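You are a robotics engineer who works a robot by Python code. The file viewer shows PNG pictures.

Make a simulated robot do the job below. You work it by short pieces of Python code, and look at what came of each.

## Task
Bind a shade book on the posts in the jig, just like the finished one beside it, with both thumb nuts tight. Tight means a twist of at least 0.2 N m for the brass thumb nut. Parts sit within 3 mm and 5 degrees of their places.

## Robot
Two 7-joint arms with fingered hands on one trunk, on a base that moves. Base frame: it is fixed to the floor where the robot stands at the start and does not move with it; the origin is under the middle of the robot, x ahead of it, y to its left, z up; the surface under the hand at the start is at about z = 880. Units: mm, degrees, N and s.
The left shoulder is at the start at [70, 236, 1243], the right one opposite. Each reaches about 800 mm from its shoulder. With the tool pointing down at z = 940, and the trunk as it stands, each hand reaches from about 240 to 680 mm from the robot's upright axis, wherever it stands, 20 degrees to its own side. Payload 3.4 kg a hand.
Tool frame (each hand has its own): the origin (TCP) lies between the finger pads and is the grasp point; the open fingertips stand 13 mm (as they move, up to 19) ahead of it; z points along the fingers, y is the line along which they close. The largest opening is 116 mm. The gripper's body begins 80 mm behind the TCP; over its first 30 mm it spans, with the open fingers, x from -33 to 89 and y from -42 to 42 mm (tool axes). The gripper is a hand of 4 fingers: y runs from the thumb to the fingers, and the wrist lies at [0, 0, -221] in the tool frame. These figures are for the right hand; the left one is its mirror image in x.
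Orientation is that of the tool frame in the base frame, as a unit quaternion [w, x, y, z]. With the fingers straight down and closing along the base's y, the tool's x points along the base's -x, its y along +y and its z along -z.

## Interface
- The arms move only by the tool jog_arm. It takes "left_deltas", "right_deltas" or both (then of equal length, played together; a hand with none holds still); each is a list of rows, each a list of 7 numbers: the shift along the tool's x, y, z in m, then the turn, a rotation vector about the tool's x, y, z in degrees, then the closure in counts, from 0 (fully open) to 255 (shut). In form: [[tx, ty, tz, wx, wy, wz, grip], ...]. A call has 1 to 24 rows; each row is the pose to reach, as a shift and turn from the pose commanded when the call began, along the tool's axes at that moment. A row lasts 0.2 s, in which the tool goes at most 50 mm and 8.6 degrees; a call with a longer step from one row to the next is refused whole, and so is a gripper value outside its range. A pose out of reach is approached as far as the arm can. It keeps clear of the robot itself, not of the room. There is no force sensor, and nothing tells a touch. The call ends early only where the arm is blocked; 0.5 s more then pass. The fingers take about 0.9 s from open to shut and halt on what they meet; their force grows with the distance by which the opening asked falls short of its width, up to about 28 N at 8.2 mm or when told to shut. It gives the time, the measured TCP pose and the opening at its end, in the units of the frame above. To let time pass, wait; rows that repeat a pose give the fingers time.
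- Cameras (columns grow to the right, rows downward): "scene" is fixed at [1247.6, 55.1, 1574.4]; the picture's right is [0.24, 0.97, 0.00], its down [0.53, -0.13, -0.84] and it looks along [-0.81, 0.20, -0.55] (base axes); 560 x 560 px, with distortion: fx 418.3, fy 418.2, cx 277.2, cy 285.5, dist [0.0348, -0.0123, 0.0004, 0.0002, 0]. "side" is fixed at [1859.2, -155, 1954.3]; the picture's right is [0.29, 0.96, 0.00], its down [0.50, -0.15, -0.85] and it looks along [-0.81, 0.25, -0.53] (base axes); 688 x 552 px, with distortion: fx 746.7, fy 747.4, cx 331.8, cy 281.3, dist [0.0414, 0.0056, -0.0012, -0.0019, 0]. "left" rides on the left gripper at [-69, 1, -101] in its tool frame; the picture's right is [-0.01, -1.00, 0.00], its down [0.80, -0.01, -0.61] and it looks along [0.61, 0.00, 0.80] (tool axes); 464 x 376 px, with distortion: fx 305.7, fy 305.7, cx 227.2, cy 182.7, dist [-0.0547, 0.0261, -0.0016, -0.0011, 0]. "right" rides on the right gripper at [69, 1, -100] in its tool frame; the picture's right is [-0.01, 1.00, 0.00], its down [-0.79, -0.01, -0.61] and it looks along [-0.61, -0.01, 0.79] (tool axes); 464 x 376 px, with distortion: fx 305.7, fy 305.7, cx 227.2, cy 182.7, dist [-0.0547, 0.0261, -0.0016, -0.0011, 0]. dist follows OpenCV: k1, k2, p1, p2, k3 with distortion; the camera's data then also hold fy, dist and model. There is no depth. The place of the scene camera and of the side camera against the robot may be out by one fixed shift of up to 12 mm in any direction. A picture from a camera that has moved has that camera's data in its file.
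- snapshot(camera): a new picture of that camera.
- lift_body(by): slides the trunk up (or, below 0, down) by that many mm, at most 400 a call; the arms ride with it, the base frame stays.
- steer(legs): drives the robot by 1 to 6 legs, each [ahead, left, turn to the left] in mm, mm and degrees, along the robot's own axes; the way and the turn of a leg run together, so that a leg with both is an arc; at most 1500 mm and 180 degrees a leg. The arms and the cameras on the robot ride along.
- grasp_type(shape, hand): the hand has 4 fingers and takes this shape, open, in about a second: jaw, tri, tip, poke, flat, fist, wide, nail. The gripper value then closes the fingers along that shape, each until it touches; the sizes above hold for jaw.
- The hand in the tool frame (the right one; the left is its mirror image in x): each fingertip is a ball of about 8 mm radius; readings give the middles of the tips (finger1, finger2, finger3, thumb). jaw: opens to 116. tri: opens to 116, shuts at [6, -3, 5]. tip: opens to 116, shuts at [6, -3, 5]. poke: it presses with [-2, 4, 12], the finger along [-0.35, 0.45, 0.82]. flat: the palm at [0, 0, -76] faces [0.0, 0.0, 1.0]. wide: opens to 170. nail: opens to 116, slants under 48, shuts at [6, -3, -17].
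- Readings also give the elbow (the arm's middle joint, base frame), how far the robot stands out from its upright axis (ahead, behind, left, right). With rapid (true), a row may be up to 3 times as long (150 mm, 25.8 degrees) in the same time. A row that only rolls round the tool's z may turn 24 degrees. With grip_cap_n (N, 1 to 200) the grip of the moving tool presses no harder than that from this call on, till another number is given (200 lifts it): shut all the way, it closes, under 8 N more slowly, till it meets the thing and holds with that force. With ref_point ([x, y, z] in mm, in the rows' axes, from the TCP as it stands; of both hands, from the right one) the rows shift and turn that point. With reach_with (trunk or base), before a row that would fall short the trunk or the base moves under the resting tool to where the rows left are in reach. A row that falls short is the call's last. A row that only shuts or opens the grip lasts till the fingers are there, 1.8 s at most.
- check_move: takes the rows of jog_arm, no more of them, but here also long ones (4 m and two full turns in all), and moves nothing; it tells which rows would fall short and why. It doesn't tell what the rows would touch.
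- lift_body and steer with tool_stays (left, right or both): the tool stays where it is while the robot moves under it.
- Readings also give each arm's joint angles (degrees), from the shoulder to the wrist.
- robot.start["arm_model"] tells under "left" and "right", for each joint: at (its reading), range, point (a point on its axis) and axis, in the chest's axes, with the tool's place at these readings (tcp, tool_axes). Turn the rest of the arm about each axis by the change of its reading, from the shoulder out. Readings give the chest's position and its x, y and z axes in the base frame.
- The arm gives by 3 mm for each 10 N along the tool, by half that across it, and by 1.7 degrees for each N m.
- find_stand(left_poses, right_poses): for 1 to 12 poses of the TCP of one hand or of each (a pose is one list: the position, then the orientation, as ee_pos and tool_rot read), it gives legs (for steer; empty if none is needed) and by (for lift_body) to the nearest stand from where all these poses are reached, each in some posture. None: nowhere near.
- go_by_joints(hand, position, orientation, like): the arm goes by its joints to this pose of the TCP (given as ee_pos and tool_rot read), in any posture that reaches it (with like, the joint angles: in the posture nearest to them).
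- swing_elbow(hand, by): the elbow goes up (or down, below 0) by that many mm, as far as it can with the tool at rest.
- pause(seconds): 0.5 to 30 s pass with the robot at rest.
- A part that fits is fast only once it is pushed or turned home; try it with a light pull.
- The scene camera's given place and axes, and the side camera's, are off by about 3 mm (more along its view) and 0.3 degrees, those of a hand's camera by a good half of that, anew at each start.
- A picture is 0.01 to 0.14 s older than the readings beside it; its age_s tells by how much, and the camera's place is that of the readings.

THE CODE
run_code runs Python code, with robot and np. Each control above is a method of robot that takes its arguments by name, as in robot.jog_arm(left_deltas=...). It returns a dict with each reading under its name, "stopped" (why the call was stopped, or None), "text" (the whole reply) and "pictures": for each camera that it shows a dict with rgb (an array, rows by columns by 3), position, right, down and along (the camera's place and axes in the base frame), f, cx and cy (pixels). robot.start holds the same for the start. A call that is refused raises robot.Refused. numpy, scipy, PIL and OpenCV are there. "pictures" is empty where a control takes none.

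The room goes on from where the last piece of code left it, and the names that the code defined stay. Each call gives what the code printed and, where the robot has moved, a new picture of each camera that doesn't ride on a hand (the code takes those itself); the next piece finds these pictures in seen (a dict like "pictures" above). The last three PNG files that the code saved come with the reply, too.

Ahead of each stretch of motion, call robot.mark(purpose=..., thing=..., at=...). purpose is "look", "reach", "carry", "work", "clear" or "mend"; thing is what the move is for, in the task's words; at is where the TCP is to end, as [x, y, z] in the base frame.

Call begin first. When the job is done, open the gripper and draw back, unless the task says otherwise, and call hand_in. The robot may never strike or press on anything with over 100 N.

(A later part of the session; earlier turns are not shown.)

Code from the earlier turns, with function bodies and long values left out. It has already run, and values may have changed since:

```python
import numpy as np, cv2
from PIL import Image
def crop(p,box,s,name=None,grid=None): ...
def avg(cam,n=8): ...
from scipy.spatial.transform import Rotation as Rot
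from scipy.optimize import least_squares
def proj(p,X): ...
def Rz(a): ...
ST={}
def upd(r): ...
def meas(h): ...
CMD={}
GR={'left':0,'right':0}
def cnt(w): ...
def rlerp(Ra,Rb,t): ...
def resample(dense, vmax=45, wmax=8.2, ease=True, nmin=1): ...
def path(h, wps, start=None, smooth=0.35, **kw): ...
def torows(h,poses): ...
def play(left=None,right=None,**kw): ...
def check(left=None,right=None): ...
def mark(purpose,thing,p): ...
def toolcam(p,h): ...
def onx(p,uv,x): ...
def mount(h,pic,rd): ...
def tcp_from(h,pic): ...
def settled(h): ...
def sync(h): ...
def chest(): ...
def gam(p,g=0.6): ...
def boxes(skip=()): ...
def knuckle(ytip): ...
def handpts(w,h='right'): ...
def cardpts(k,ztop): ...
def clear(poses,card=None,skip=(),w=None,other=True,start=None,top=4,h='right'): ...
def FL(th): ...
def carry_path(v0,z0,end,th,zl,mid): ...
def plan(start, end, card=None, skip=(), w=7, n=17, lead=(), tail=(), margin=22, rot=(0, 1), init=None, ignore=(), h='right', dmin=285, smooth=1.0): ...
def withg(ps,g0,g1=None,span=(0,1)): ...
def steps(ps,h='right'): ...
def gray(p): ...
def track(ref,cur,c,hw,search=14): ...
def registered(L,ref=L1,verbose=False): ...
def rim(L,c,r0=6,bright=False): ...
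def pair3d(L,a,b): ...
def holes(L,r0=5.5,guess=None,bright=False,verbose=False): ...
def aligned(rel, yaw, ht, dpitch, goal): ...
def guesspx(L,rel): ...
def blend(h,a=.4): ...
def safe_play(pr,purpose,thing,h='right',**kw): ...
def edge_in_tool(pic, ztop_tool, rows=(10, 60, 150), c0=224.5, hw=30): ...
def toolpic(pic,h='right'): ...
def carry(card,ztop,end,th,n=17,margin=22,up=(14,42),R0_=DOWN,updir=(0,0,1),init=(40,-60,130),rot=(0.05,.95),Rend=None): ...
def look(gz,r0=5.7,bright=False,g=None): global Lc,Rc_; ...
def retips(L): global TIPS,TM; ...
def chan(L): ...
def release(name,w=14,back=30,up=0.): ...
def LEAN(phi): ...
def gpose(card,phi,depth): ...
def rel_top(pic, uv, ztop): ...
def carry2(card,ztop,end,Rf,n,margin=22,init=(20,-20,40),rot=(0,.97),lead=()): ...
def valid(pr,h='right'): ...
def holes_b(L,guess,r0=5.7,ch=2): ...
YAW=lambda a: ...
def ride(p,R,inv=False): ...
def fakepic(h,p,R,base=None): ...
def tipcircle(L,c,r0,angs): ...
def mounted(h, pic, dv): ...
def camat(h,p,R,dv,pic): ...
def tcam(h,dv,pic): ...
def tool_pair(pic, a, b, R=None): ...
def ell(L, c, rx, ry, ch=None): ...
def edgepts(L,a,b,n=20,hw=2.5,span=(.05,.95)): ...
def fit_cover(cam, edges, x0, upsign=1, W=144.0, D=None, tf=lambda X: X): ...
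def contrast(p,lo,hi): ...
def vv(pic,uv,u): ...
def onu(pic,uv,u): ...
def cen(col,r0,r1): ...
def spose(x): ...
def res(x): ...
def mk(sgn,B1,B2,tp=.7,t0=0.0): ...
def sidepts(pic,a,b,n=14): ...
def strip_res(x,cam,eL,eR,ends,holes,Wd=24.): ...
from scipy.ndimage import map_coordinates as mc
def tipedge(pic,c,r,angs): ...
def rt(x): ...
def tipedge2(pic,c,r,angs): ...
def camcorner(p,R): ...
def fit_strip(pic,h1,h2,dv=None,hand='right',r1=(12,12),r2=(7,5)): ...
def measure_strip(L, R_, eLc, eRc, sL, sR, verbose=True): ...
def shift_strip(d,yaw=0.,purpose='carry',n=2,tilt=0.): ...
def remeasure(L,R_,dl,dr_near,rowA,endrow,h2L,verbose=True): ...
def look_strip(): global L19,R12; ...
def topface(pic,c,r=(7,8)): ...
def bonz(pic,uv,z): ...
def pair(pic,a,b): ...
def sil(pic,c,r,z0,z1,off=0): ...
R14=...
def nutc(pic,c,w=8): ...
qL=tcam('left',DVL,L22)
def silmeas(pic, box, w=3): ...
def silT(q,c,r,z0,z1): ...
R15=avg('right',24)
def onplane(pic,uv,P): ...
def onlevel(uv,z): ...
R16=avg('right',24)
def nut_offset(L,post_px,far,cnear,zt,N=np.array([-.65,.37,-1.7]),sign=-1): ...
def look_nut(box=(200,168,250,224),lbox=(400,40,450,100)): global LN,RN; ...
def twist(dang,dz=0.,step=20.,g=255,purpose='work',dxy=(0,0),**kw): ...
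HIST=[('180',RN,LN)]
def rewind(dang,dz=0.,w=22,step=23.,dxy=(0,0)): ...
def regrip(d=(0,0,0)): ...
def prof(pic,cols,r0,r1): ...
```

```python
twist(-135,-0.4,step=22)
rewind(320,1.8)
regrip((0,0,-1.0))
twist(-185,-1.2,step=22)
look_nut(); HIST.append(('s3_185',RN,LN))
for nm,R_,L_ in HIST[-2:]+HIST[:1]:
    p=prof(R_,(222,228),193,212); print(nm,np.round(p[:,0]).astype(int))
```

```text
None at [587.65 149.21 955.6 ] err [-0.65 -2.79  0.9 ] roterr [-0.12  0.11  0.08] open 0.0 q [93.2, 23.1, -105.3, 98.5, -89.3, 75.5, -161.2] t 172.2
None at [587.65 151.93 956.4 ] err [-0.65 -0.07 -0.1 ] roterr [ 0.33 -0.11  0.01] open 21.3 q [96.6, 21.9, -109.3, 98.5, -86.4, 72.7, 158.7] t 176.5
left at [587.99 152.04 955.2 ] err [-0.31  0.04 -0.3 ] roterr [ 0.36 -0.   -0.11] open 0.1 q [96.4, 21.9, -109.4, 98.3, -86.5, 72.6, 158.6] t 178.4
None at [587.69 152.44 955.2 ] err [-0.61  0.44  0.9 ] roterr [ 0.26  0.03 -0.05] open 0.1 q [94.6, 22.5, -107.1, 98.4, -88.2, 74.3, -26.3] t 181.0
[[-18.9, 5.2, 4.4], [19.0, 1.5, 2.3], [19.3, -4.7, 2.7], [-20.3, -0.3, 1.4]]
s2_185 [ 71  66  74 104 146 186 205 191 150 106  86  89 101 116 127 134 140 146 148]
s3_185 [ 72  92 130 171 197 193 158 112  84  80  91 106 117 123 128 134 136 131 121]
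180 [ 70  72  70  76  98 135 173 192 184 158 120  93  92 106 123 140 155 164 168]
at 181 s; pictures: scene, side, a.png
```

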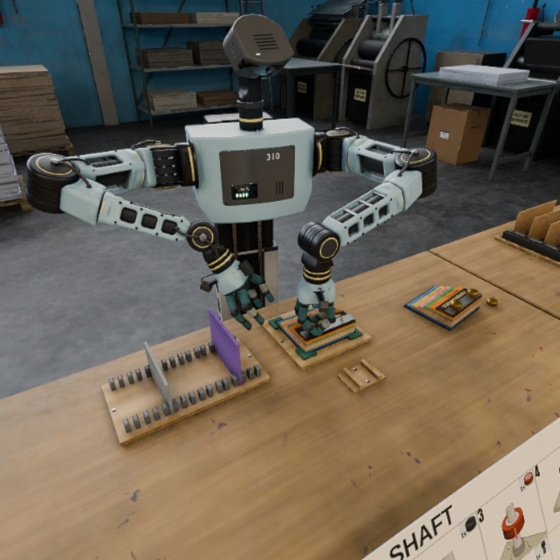

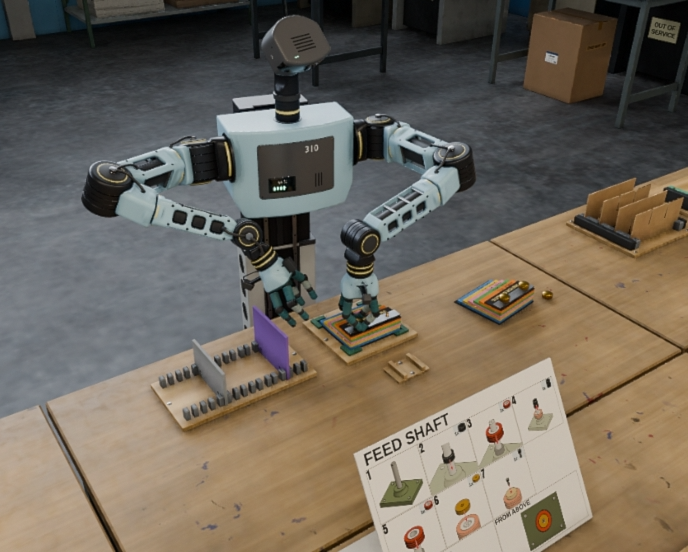

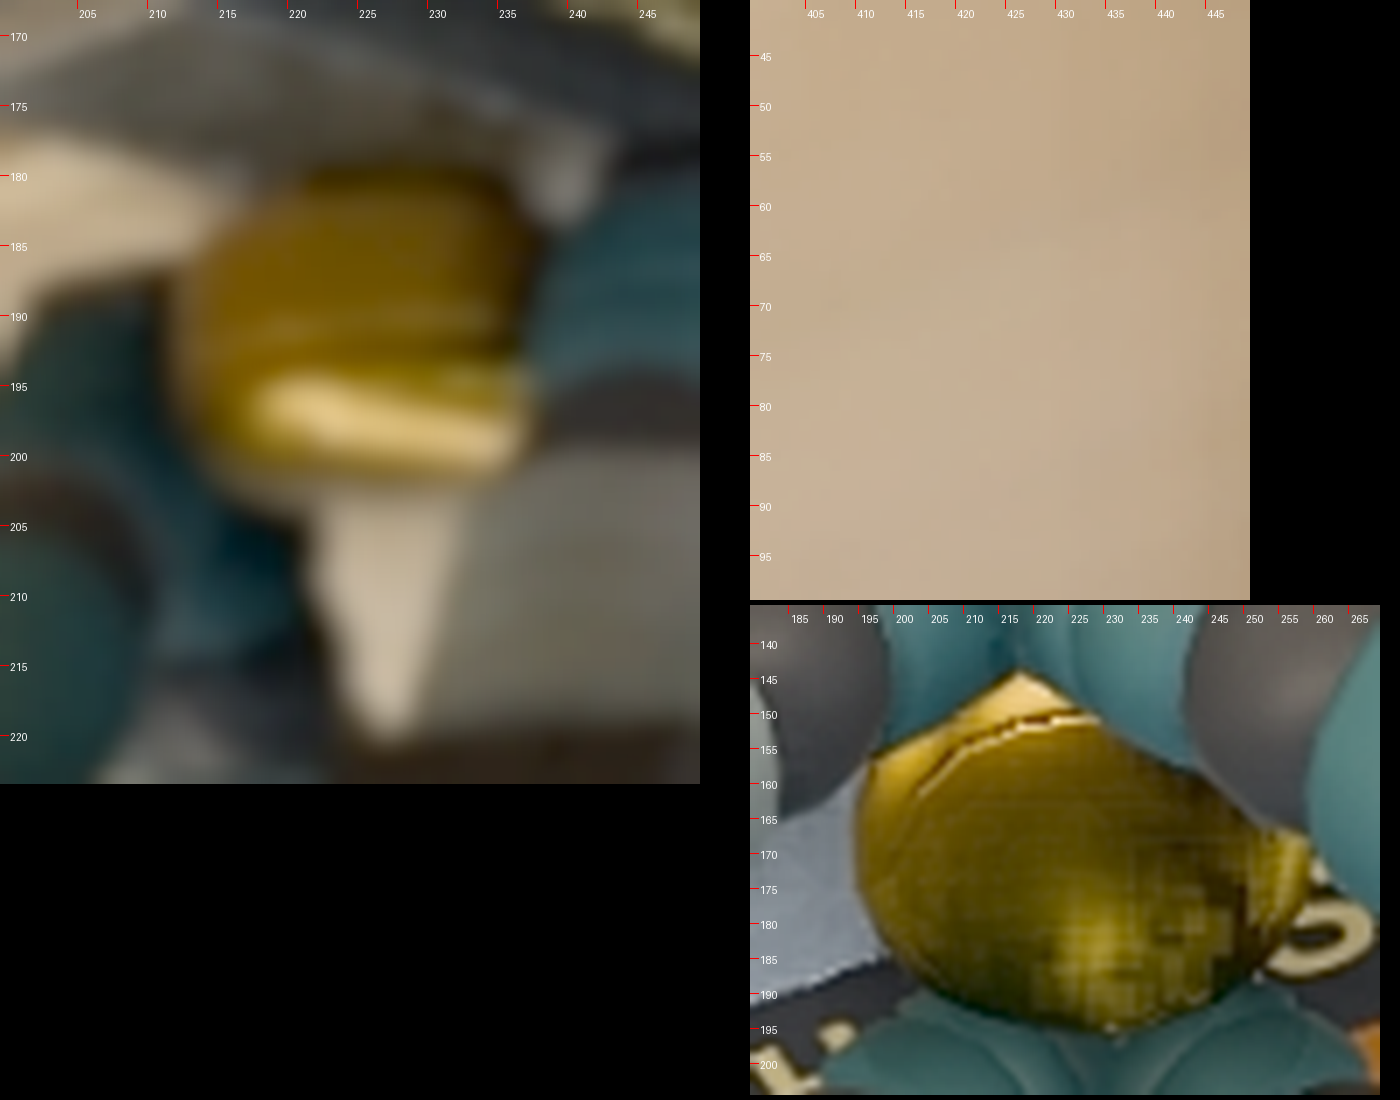

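```python
print('hover',np.round(prof(R15,(220,226),196,228)[:,0]).astype(int))
print('now  ',np.round(prof(RN,(223,229),174,206)[:,0]).astype(int))
print('R14 post',np.round(R14['rgb'][174:196,231,0]),np.round(R15['rgb'][174:196,231,0]))
def yaw_by_flow(A_,B_,zt=22.):
    # turn of the hand between two left pictures, from the book and table behind the fingers
    ga=cv2.cvtColor(gam(A_)['rgb'],cv2.COLOR_RGB2GRAY); gb=cv2.cvtColor(gam(B_)['rgb'],cv2.COLOR_RGB2GRAY)
    return ga,gb
crop(gam(HIST[-2][2]),(0,0,464,376),2,'a.png',grid=20); crop(gam(HIST[-1][2]),(0,0,464,376),2,'b.png',grid=20)
```

```text
hover [159 160 162 161 143 107  73  63  66  69  70  70  69  67  66  65  66  66  61  61  77 109 144 177 190 177 139 100  89 103 125 148]
now   [ 38  36  34  32  27  24  24  33  46  54  57  58  60  61  63  67  72  71  67  70  88 122 161 192 196 166 119  87  83  96 115 131]
R14 post [110 140 146 142 128  97  65  65  80  90  91  88  89  92  91  99 118 139 152 159 161 162] [ 55  90 113 120 117 104  78  65  81  94  98 101 103 105 110 116 122 133 145 153 156 158]
at 181 s; pictures: a.png, b.png
```

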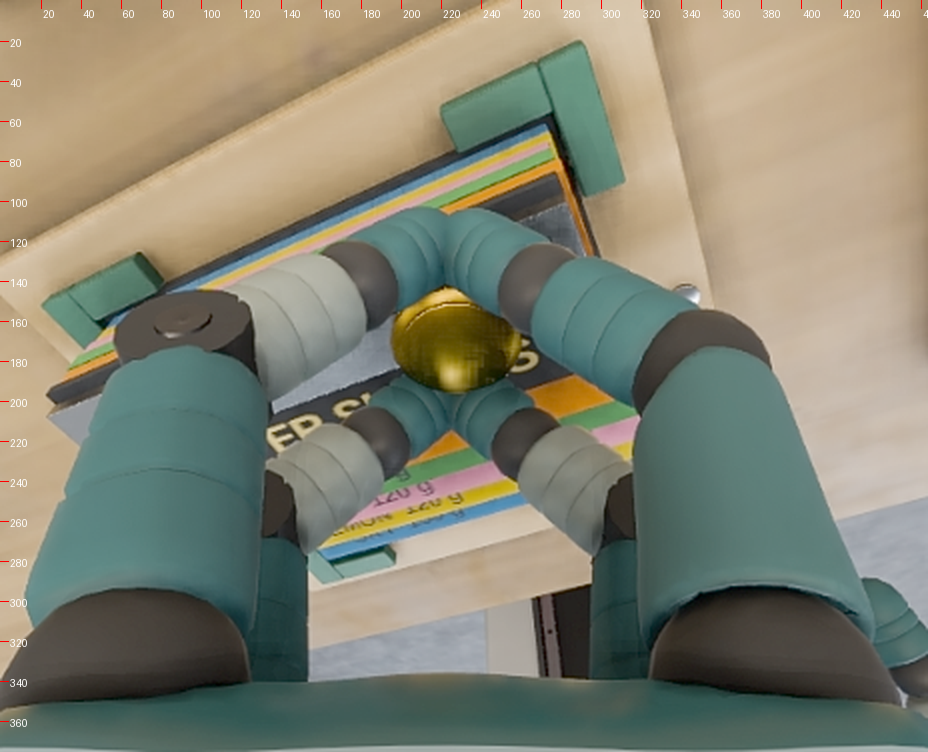

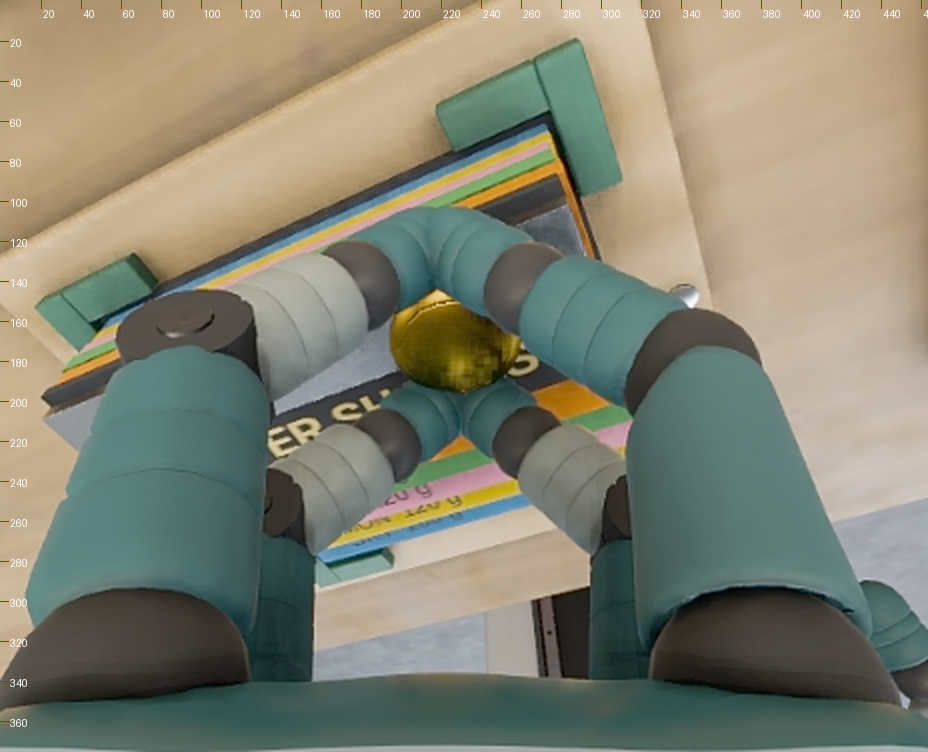

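```python
pl,Rl=CMD['left']; AX1=pl.copy()
def about(ax,yaw,z,off=19.):
    R=YAW(yaw); return np.r_[(ax+R@np.array([off,0,0]))[:2],z],R
zP=956.4
pr=[(pl+[0,0,1.5],Rl,cnt(30))]
for t in np.linspace(0,1,9)[1:]:
    p,R=about(AX1,-25+60*t,zP,19*np.clip((t-.1)/.8,0,1)); pr.append((p,R,cnt(37)))
safe_play(pr,'work','brass thumb nut',h='left')
LN=avg('left',16); RN=avg('right',16); print(ST['left_fingertips'])
crop(gam(LN),(150,70,310,220),7,'a.png',grid=10); crop(gam(RN),(180,160,270,230),10,'b.png',grid=10)
```

```text
left at [571.87 139.9  958.4 ] err [-0.87 -1.2   2.  ] roterr [ 0.19  0.26 -0.2 ] open 37.8 q [94.4, 20.8, -106.3, 99.5, -88.2, 74.8, 36.5] t 183.7
[[-18.8, 26.3, 6.0], [18.7, 26.8, 4.2], [18.1, -26.7, 4.0], [-19.7, -25.9, 4.1]]
at 184 s; pictures: scene, side, a.png, b.png
```

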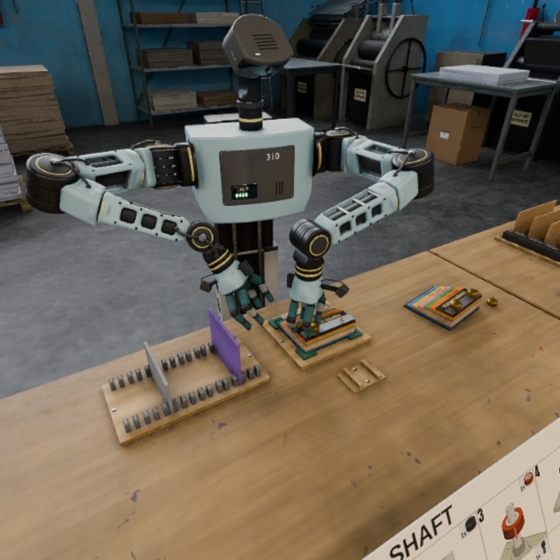

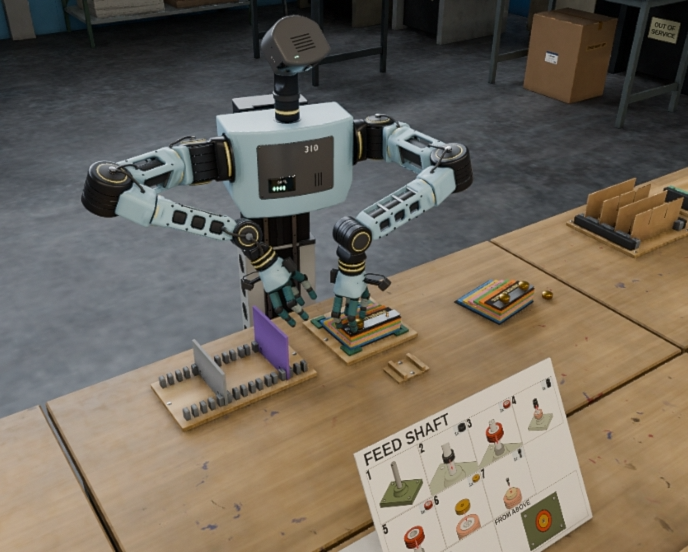

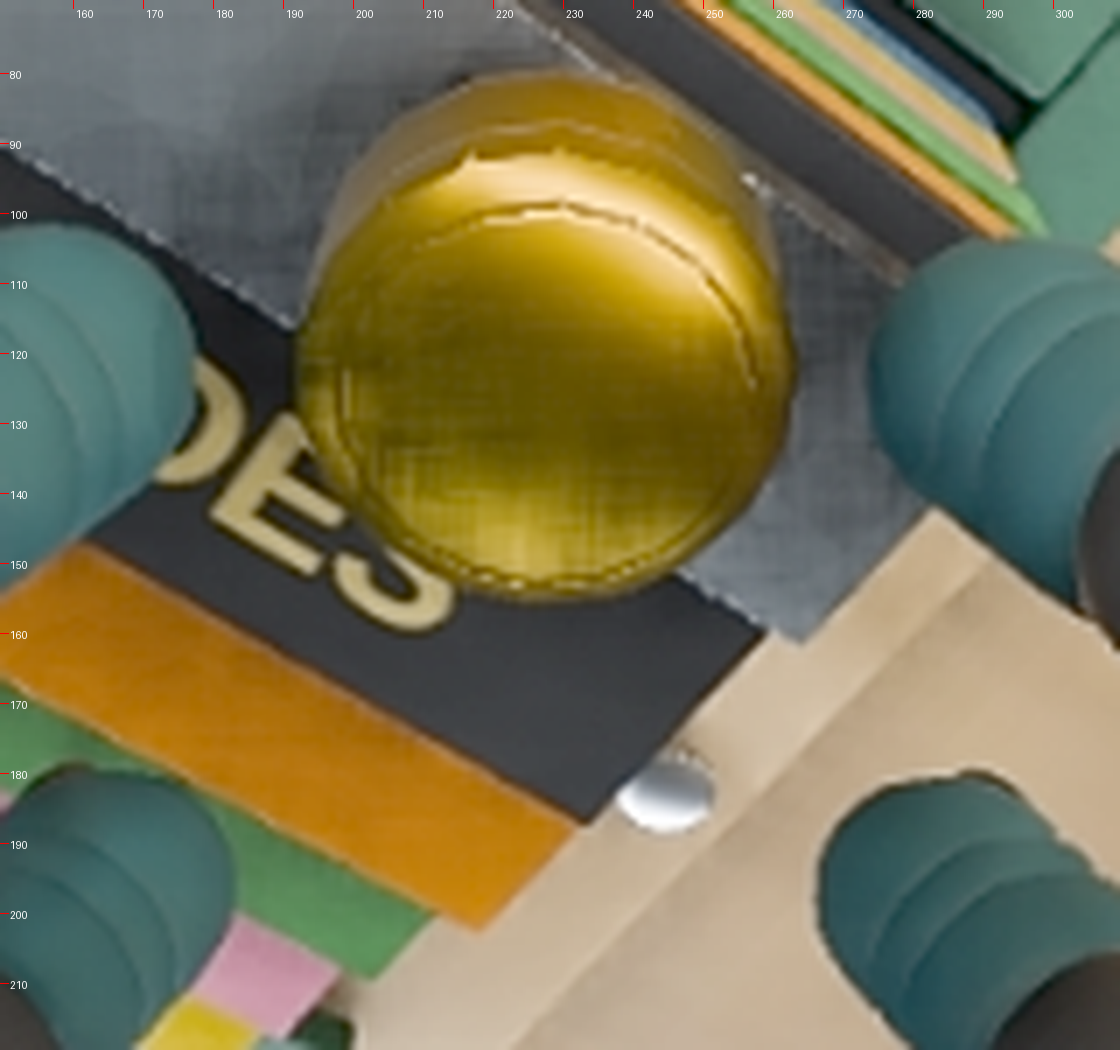

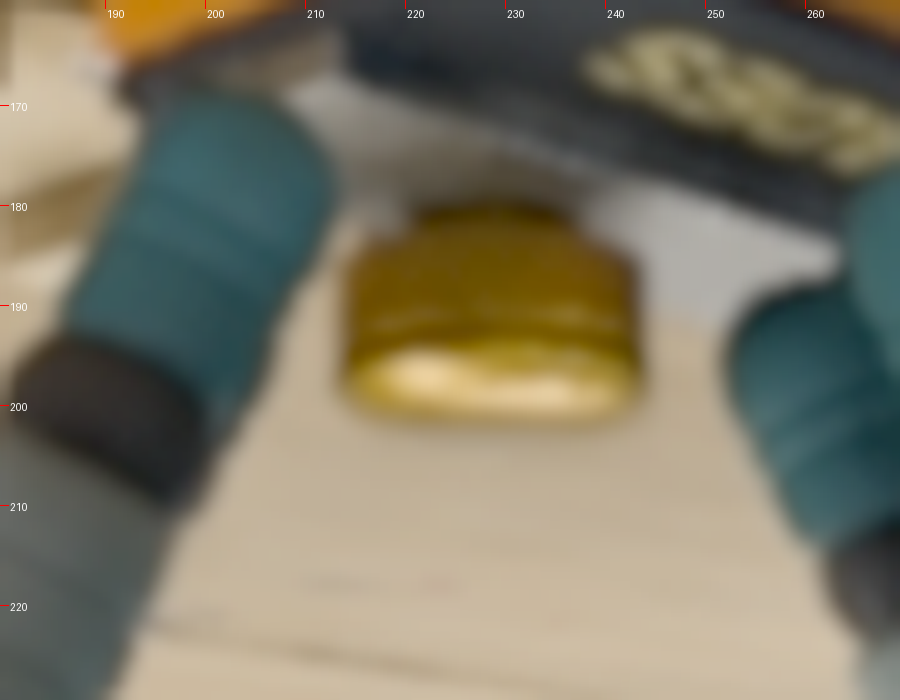

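```python
for r in (13.2,13.4):
    s=least_squares(lambda x:silT(qL,x[:2],r,x[2]+x[3],x[2])-[191.7,263.3,79.5,155.3],[-19,0.1,.5,12],diff_step=1e-4); print(r,s.x)
def ringphase(pic,c,z,r0,angs,hw=1.0,bright=None,show=None):
    # radial place of a ring-shaped edge on the nut, by angle (tool frame)
    im=255*(pic['rgb'].astype(np.float32)/255)**.6; rr=np.arange(r0-hw,r0+hw,.02); out=[]
    for a in np.radians(angs):
        P=np.c_[c[0]+rr*np.cos(a),c[1]+rr*np.sin(a),np.full(len(rr),z)]; uv=np.array(proj(qL,P)).reshape(-1,2)
        pr_=np.stack([mc(im[...,k],[uv[:,1],uv[:,0]],order=3,prefilter=False) for k in range(3)],1)
        out.append(pr_)
    return np.array(out),rr
N=s.x
LN=avg('left',40)
angs=np.arange(-180,180,1.)
ims=[]
for z,r0 in ((N[2],11.3),(N[2]+2.3,13.3),(N[2]+N[3]-.3,13.3)):
    A_,rr=ringphase(LN,N[:2],z,r0,angs,hw=1.5); ims.append(np.clip(A_.transpose(1,0,2),0,255).astype(np.uint8))
Image.fromarray(np.concatenate(ims,0)).resize((1440,900),Image.LANCZOS).save('a.png')
```

```text
13.2 [-20.5   -0.74  -1.07  13.29]
13.4 [-19.72  -0.75   0.48  13.46]
at 184 s; pictures: a.png
```

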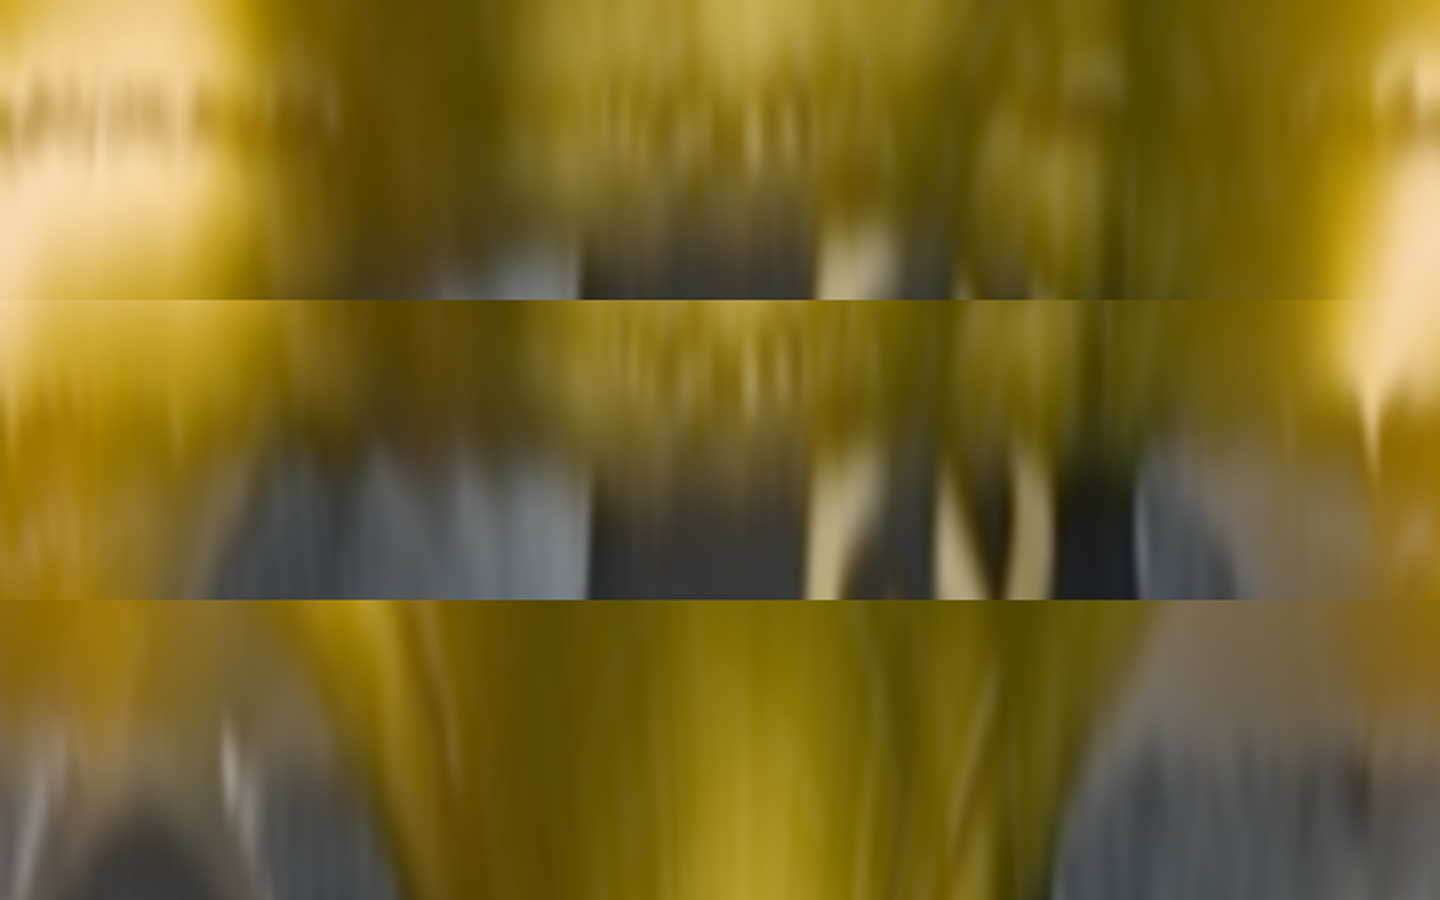

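```python
pl,Rl=CMD['left']; p1=pl+Rl@np.array([0,-.8,0.3])
mark('work','brass thumb nut',p1); play(left=[(p1,Rl,cnt(29)),(p1,Rl,255)],grip_cap_n=200)
AX1=p1+Rl@np.array([-19.,0,0])
print(ST['left_fingertips'],AX1)
LP0=avg('left',30); RP0=avg('right',16)
crop(gam(LP0),(150,70,310,220),7,'a.png',grid=10); crop(gam(RP0),(180,160,270,230),10,'b.png',grid=10)
```

```text
left at [571.48 140.02 955.6 ] err [-1.71 -0.43 -0.5 ] roterr [ 0.29  0.39 -0.31] open 22.7 q [94.2, 20.6, -106.4, 99.1, -88.2, 74.7, 36.2] t 185.6
[[-19.1, 17.8, 3.4], [19.4, 5.1, -1.5], [19.2, -4.9, -0.3], [-18.3, -17.8, 3.0]] [588.76 151.34 956.1 ]
at 186 s; pictures: scene, side, a.png, b.png
```

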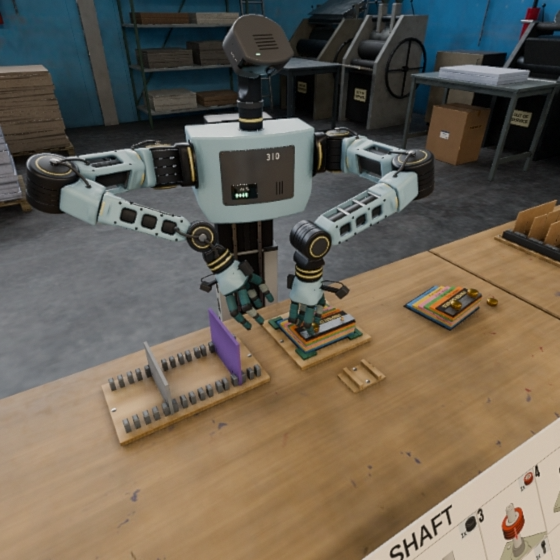

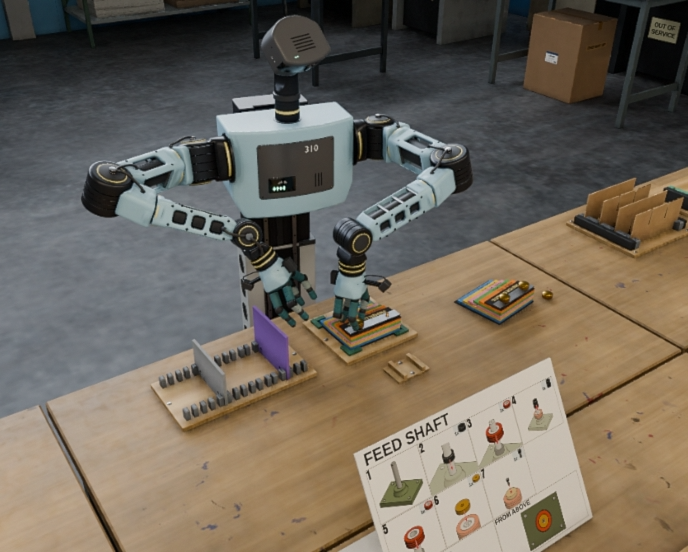

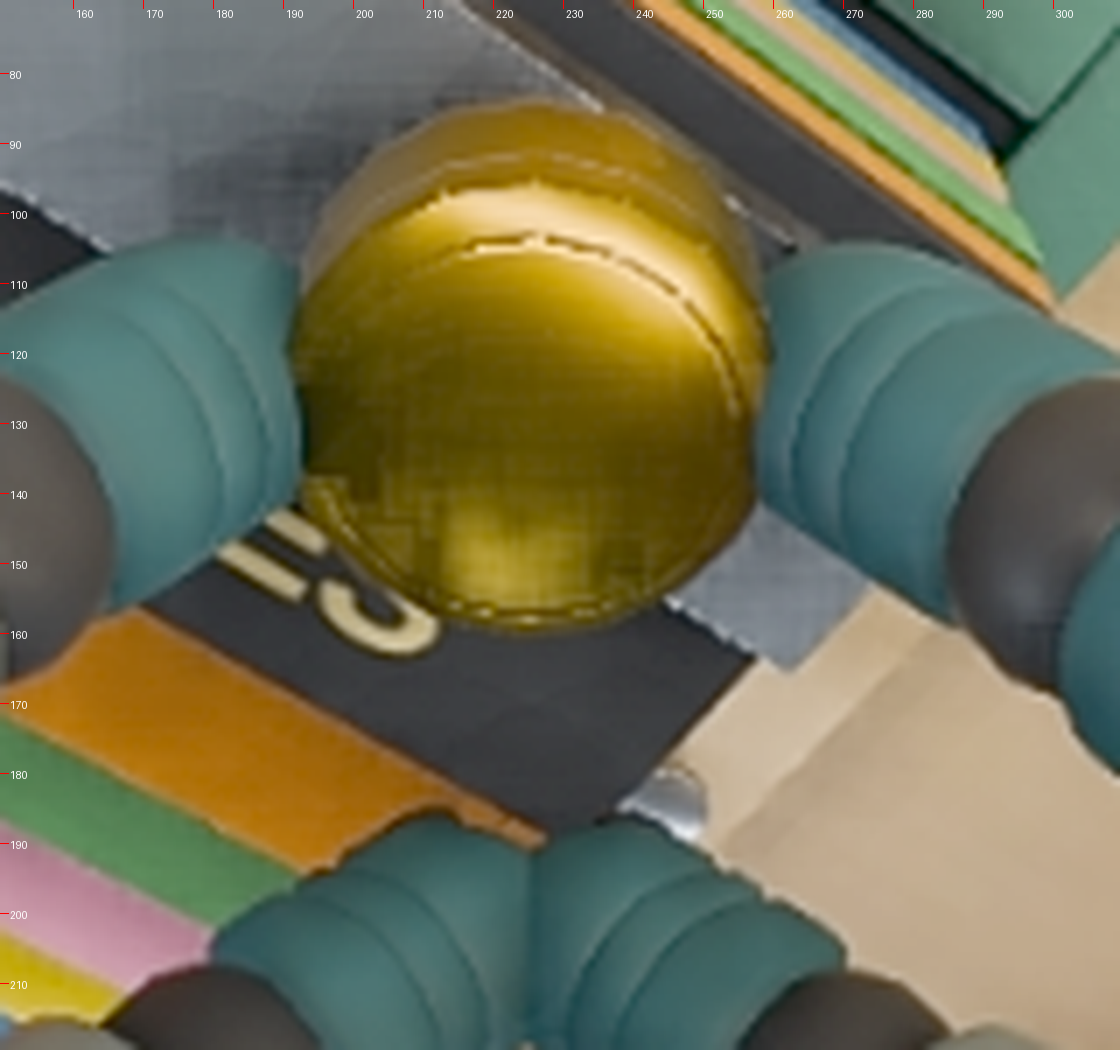

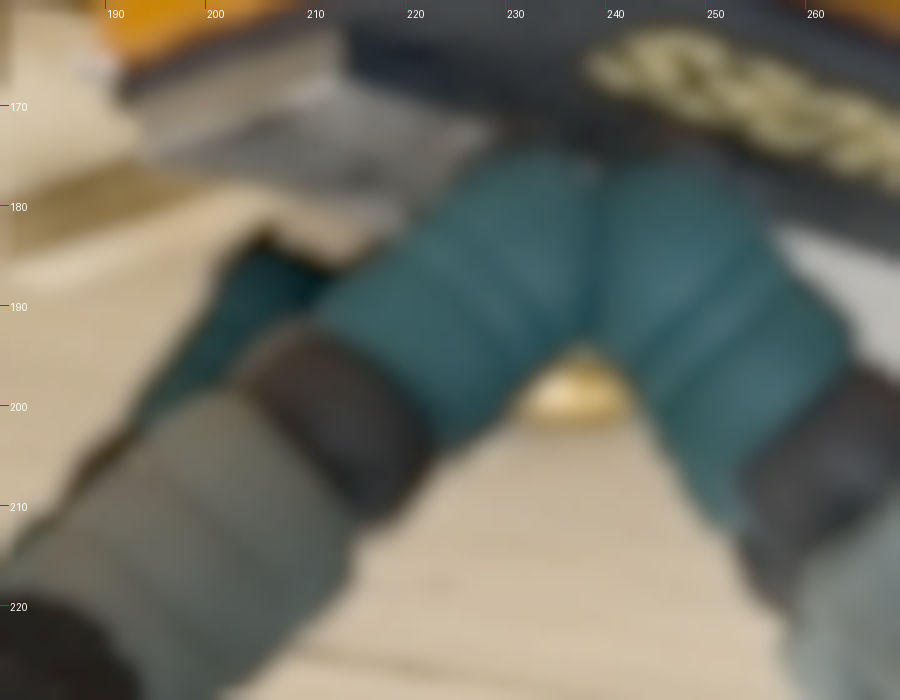

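```python
def yaw_of(R): return np.degrees(np.arctan2(-R[1,0],-R[0,0]))
def pinch_turn(ax,dang,dz=0.,off=19.,step=8.):
    pl,Rl=CMD['left']; y0=yaw_of(Rl); n=int(np.ceil(abs(dang)/step)); w=np.ones(n+1); w[0]=.55; w[-1]=.45; t=np.cumsum(w)/w.sum()
    pr=[about(ax,y0+dang*s,pl[2]+dz*s,off)+(255,) for s in t]
    return safe_play(pr,'work','brass thumb nut',h='left')
pinch_turn(AX1,-56,-0.8)
print(ST['left_fingertips'])
LP1=avg('left',30); RP1=avg('right',16)
crop(gam(LP1),(150,70,310,220),7,'a.png',grid=10); crop(gam(RP1),(160,140,320,230),7,'b.png',grid=10)
```

```text
left at [570.81 157.05 955.5 ] err [-0.22 -1.11  0.2 ] roterr [ 0.22 -0.07 -0.03] open 22.0 q [95.0, 24.1, -107.1, 103.0, -89.0, 74.5, -19.1] t 187.6
[[-18.9, 18.0, 4.2], [19.4, 5.1, -1.5], [19.2, -4.9, -0.3], [-19.1, -16.8, 3.4]]
at 188 s; pictures: scene, side, a.png, b.png
```

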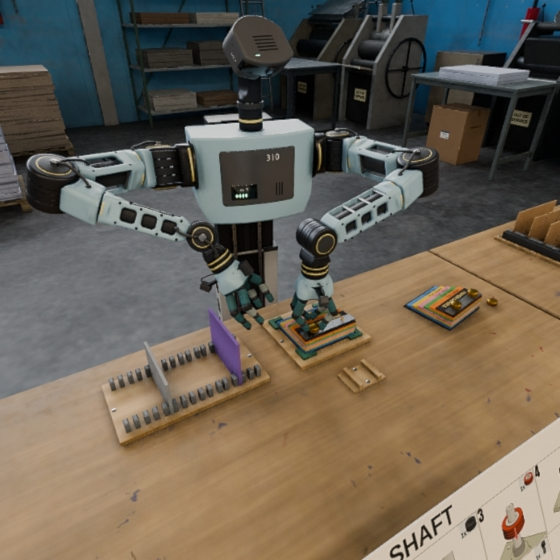

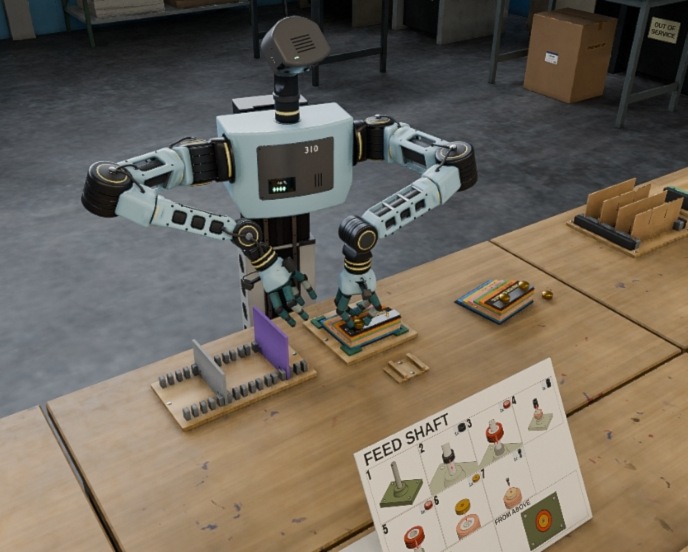

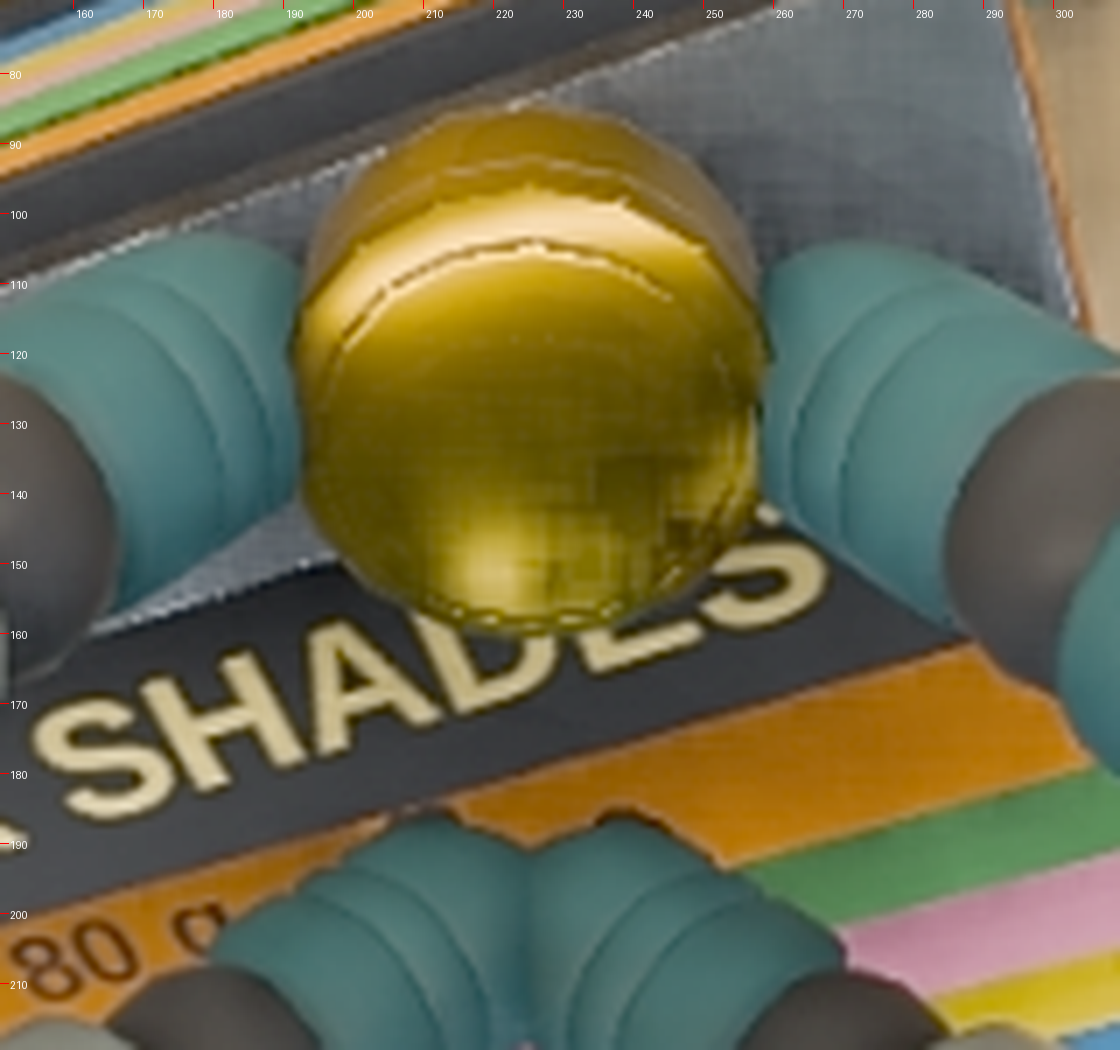

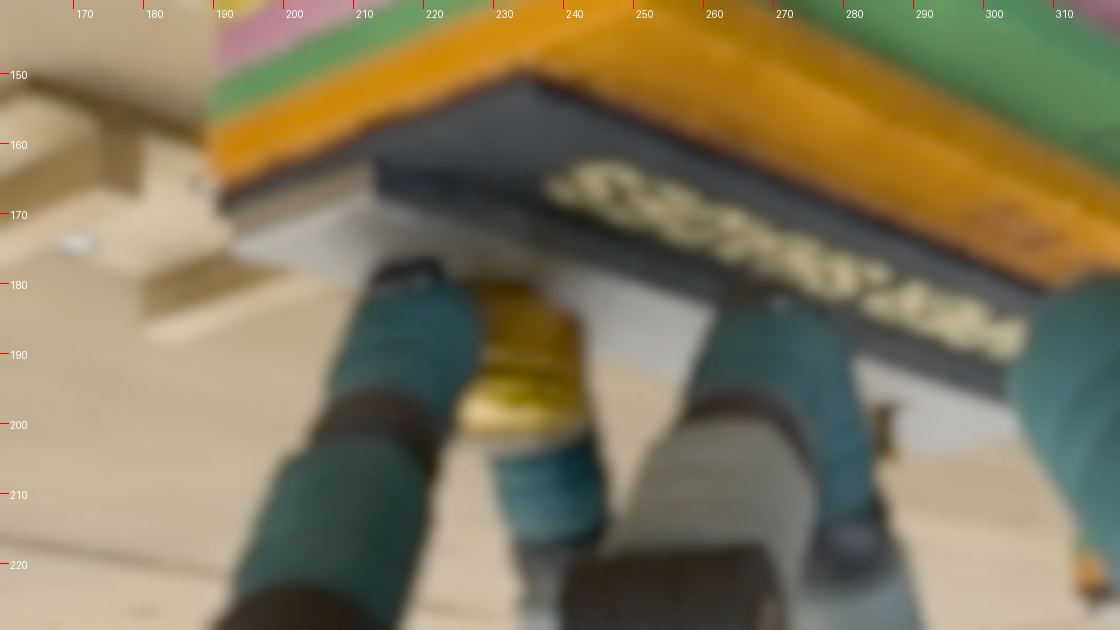

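```python
pinch_turn(AX1,-56,-0.2)
print(ST['left_fingertips'])
LP2=avg('left',30); RP2=avg('right',16)
crop(gam(LP2),(150,70,310,220),7,'a.png',grid=10); crop(gam(RP2),(160,140,320,230),7,'b.png',grid=10)
```

```text
left at [584.94 169.16 955.4 ] err [ 0.45 -0.69  0.3 ] roterr [ 0.09  0.4  -0.16] open 21.9 q [94.0, 26.3, -107.0, 102.0, -89.4, 74.5, -78.3] t 189.7
[[-19.8, 16.2, 3.0], [19.4, 5.1, -1.5], [19.2, -4.9, -0.3], [-19.4, -18.2, 2.8]]
at 190 s; pictures: scene, side, a.png, b.png
```

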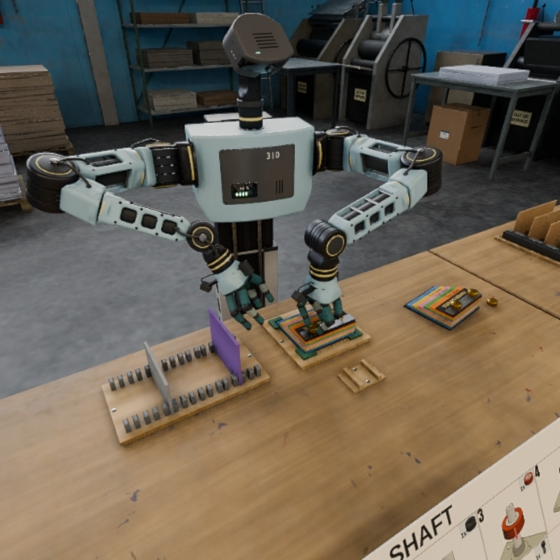

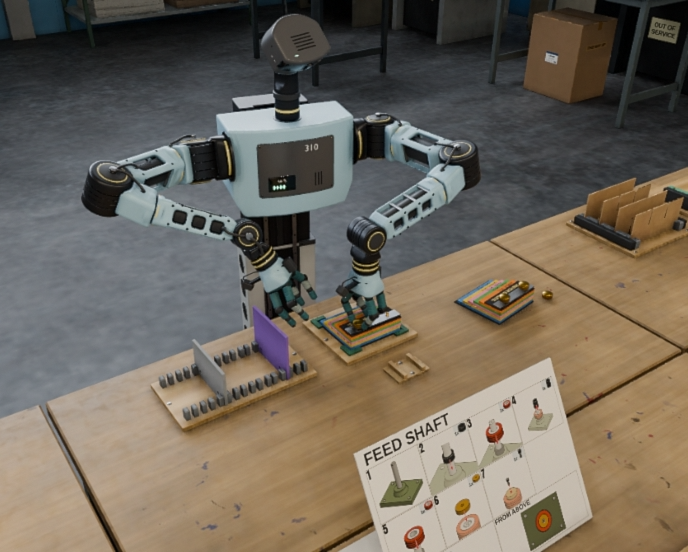

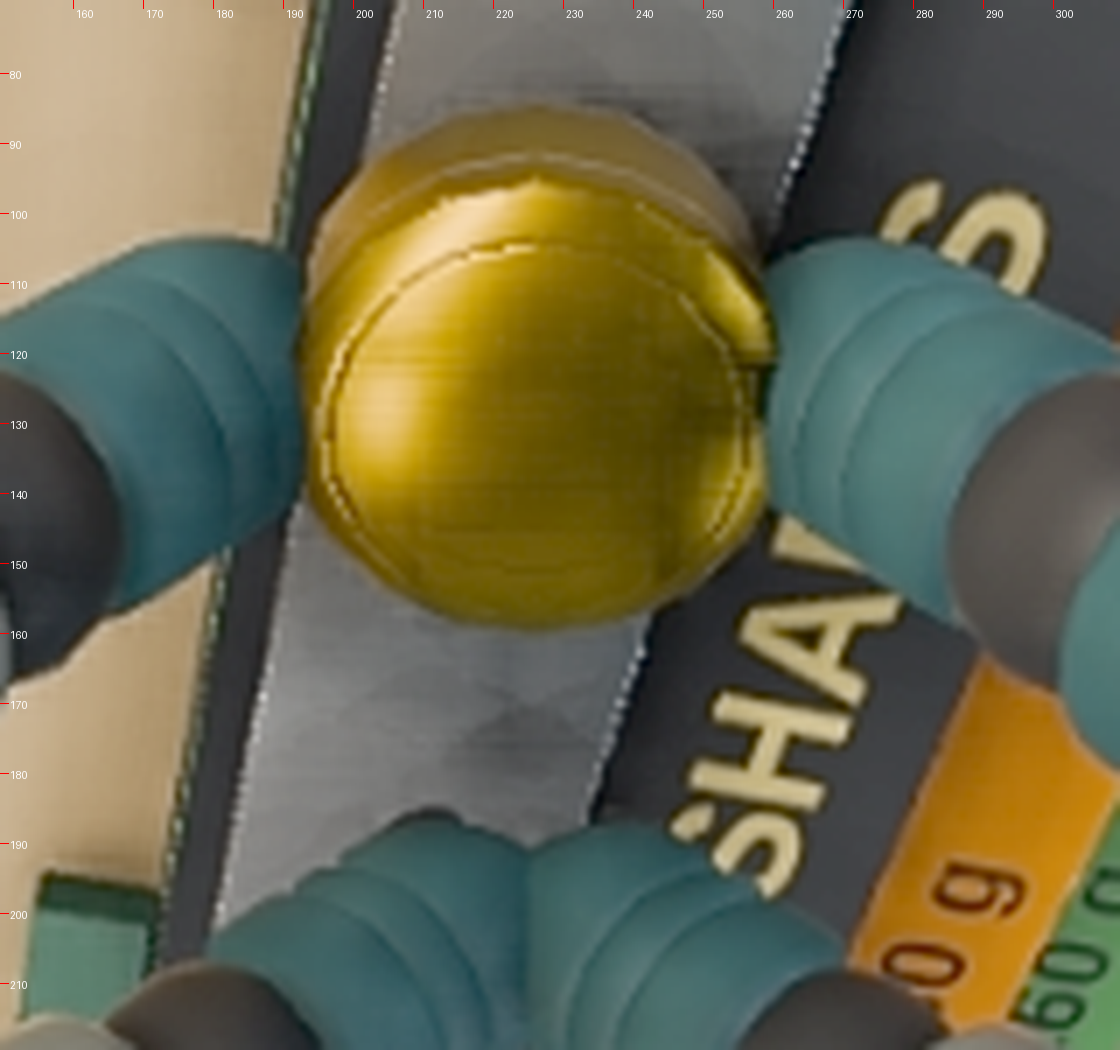

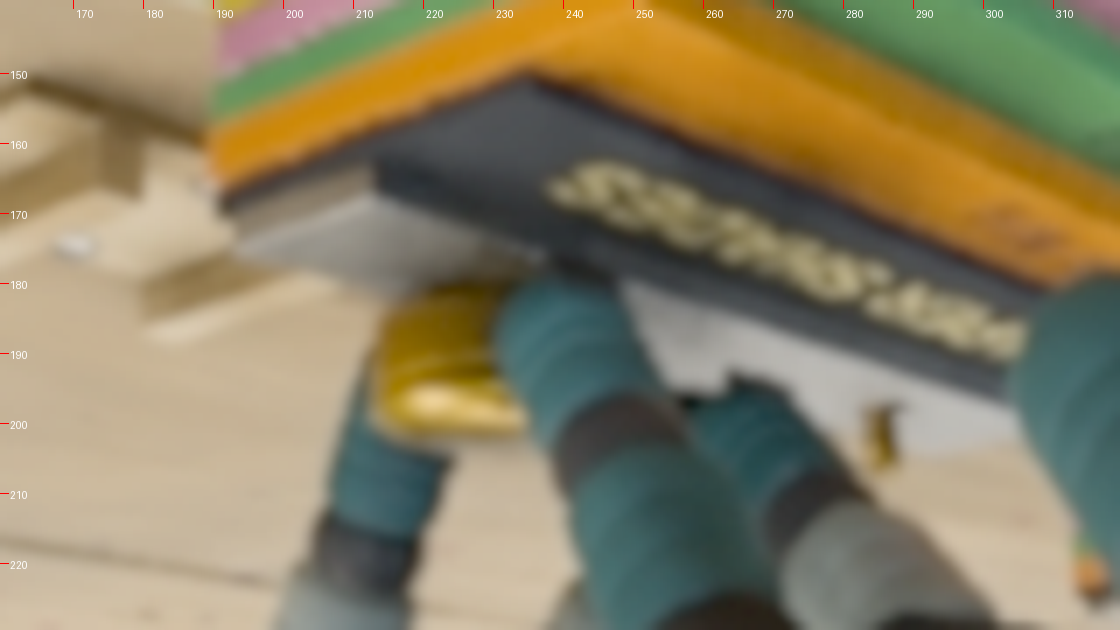

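```python
def vshift(A_,B_,box):
    a=cv2.cvtColor(A_['rgb'],cv2.COLOR_RGB2LAB).astype(np.float32); b=cv2.cvtColor(B_['rgb'],cv2.COLOR_RGB2LAB).astype(np.float32)
    Y,X=np.mgrid[box[1]:box[3],box[0]:box[2]]
    def f(d):
        o=[]
        for k in range(3):
            u=a[Y,X,k]; v=mc(b[...,k],[Y+d[1],X+d[0]],order=3); u=u-u.mean(); v=v-v.mean(); o.append((u-v*(u.std()/v.std())).ravel())
        return np.concatenate(o)
    return least_squares(f,[0.01,0.01],diff_step=1e-2,x_scale=1).x
for nm,P_,box in (('P1',RP1,(232,186,243,202)),('P2',RP2,(214,186,229,203))):
    print(nm,'nut',vshift(RN,P_,box),'cover text',vshift(RN,P_,(237,160,262,172)),'stand',vshift(RN,P_,(165,150,186,190)))
for nm,P_ in (('R14',R14),('R15',R15),('R16',R16),('180',HIST[0][1]),('s2',HIST[-2][1]),('s3',HIST[-1][1])):
    print(nm,'cover text',vshift(RN,P_,(237,158,262,170)),'stand',vshift(RN,P_,(165,150,186,190)),'post2',vshift(RN,P_,(279,194,293,209)))
```

```text
P1 nut [-4.63 -0.33] cover text [-0.45 -0.1 ] stand [-0.14 -0.18]
P2 nut [-0.31 -0.64] cover text [-0.43  0.05] stand [0.05 0.06]
R14 cover text [-0.86 -0.1 ] stand [ 0.12 -0.2 ] post2 [-4.35 -0.95]
R15 cover text [-1.55  0.65] stand [-0.56  0.23] post2 [-5.11 -0.49]
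R16 cover text [-1.31  0.86] stand [-0.31  0.34] post2 [-4.96 -0.37]
180 cover text [-1.14  0.71] stand [-0.4   0.29] post2 [-4.81 -0.48]
s2 cover text [-0.8   0.41] stand [-0.41  0.05] post2 [-4.41 -0.54]
s3 cover text [-0.2  -0.49] stand [-0.21 -0.28] post2 [-4.54 -1.1 ]
at 190 s; pictures: none, as the robot has not moved
```

```python
pinch_turn(AX1,-79,-0.2)
print(ST['left_fingertips'])
LP3=avg('left',30); RP3=avg('right',16)
crop(gam(LP3),(150,70,310,220),7,'a.png',grid=10); crop(gam(RP3),(160,140,320,230),7,'b.png',grid=10)
print('cover text',vshift(RN,RP3,(237,158,262,170)),'stand',vshift(RN,RP3,(165,150,186,190)))
```

```text
left at [606.25 159.86 955.7 ] err [0.14 0.79 0.8 ] roterr [ 0.34  0.02 -0.3 ] open 21.8 q [92.7, 23.8, -105.7, 95.6, -89.1, 75.4, -161.0] t 192.4
[[-19.8, 16.2, 3.0], [19.4, 5.1, -1.5], [19.2, -4.9, -0.3], [-19.4, -18.2, 2.8]]
cover text [-0.06  1.17] stand [0.18 0.04]
at 192 s; pictures: scene, side, a.png, b.png
```

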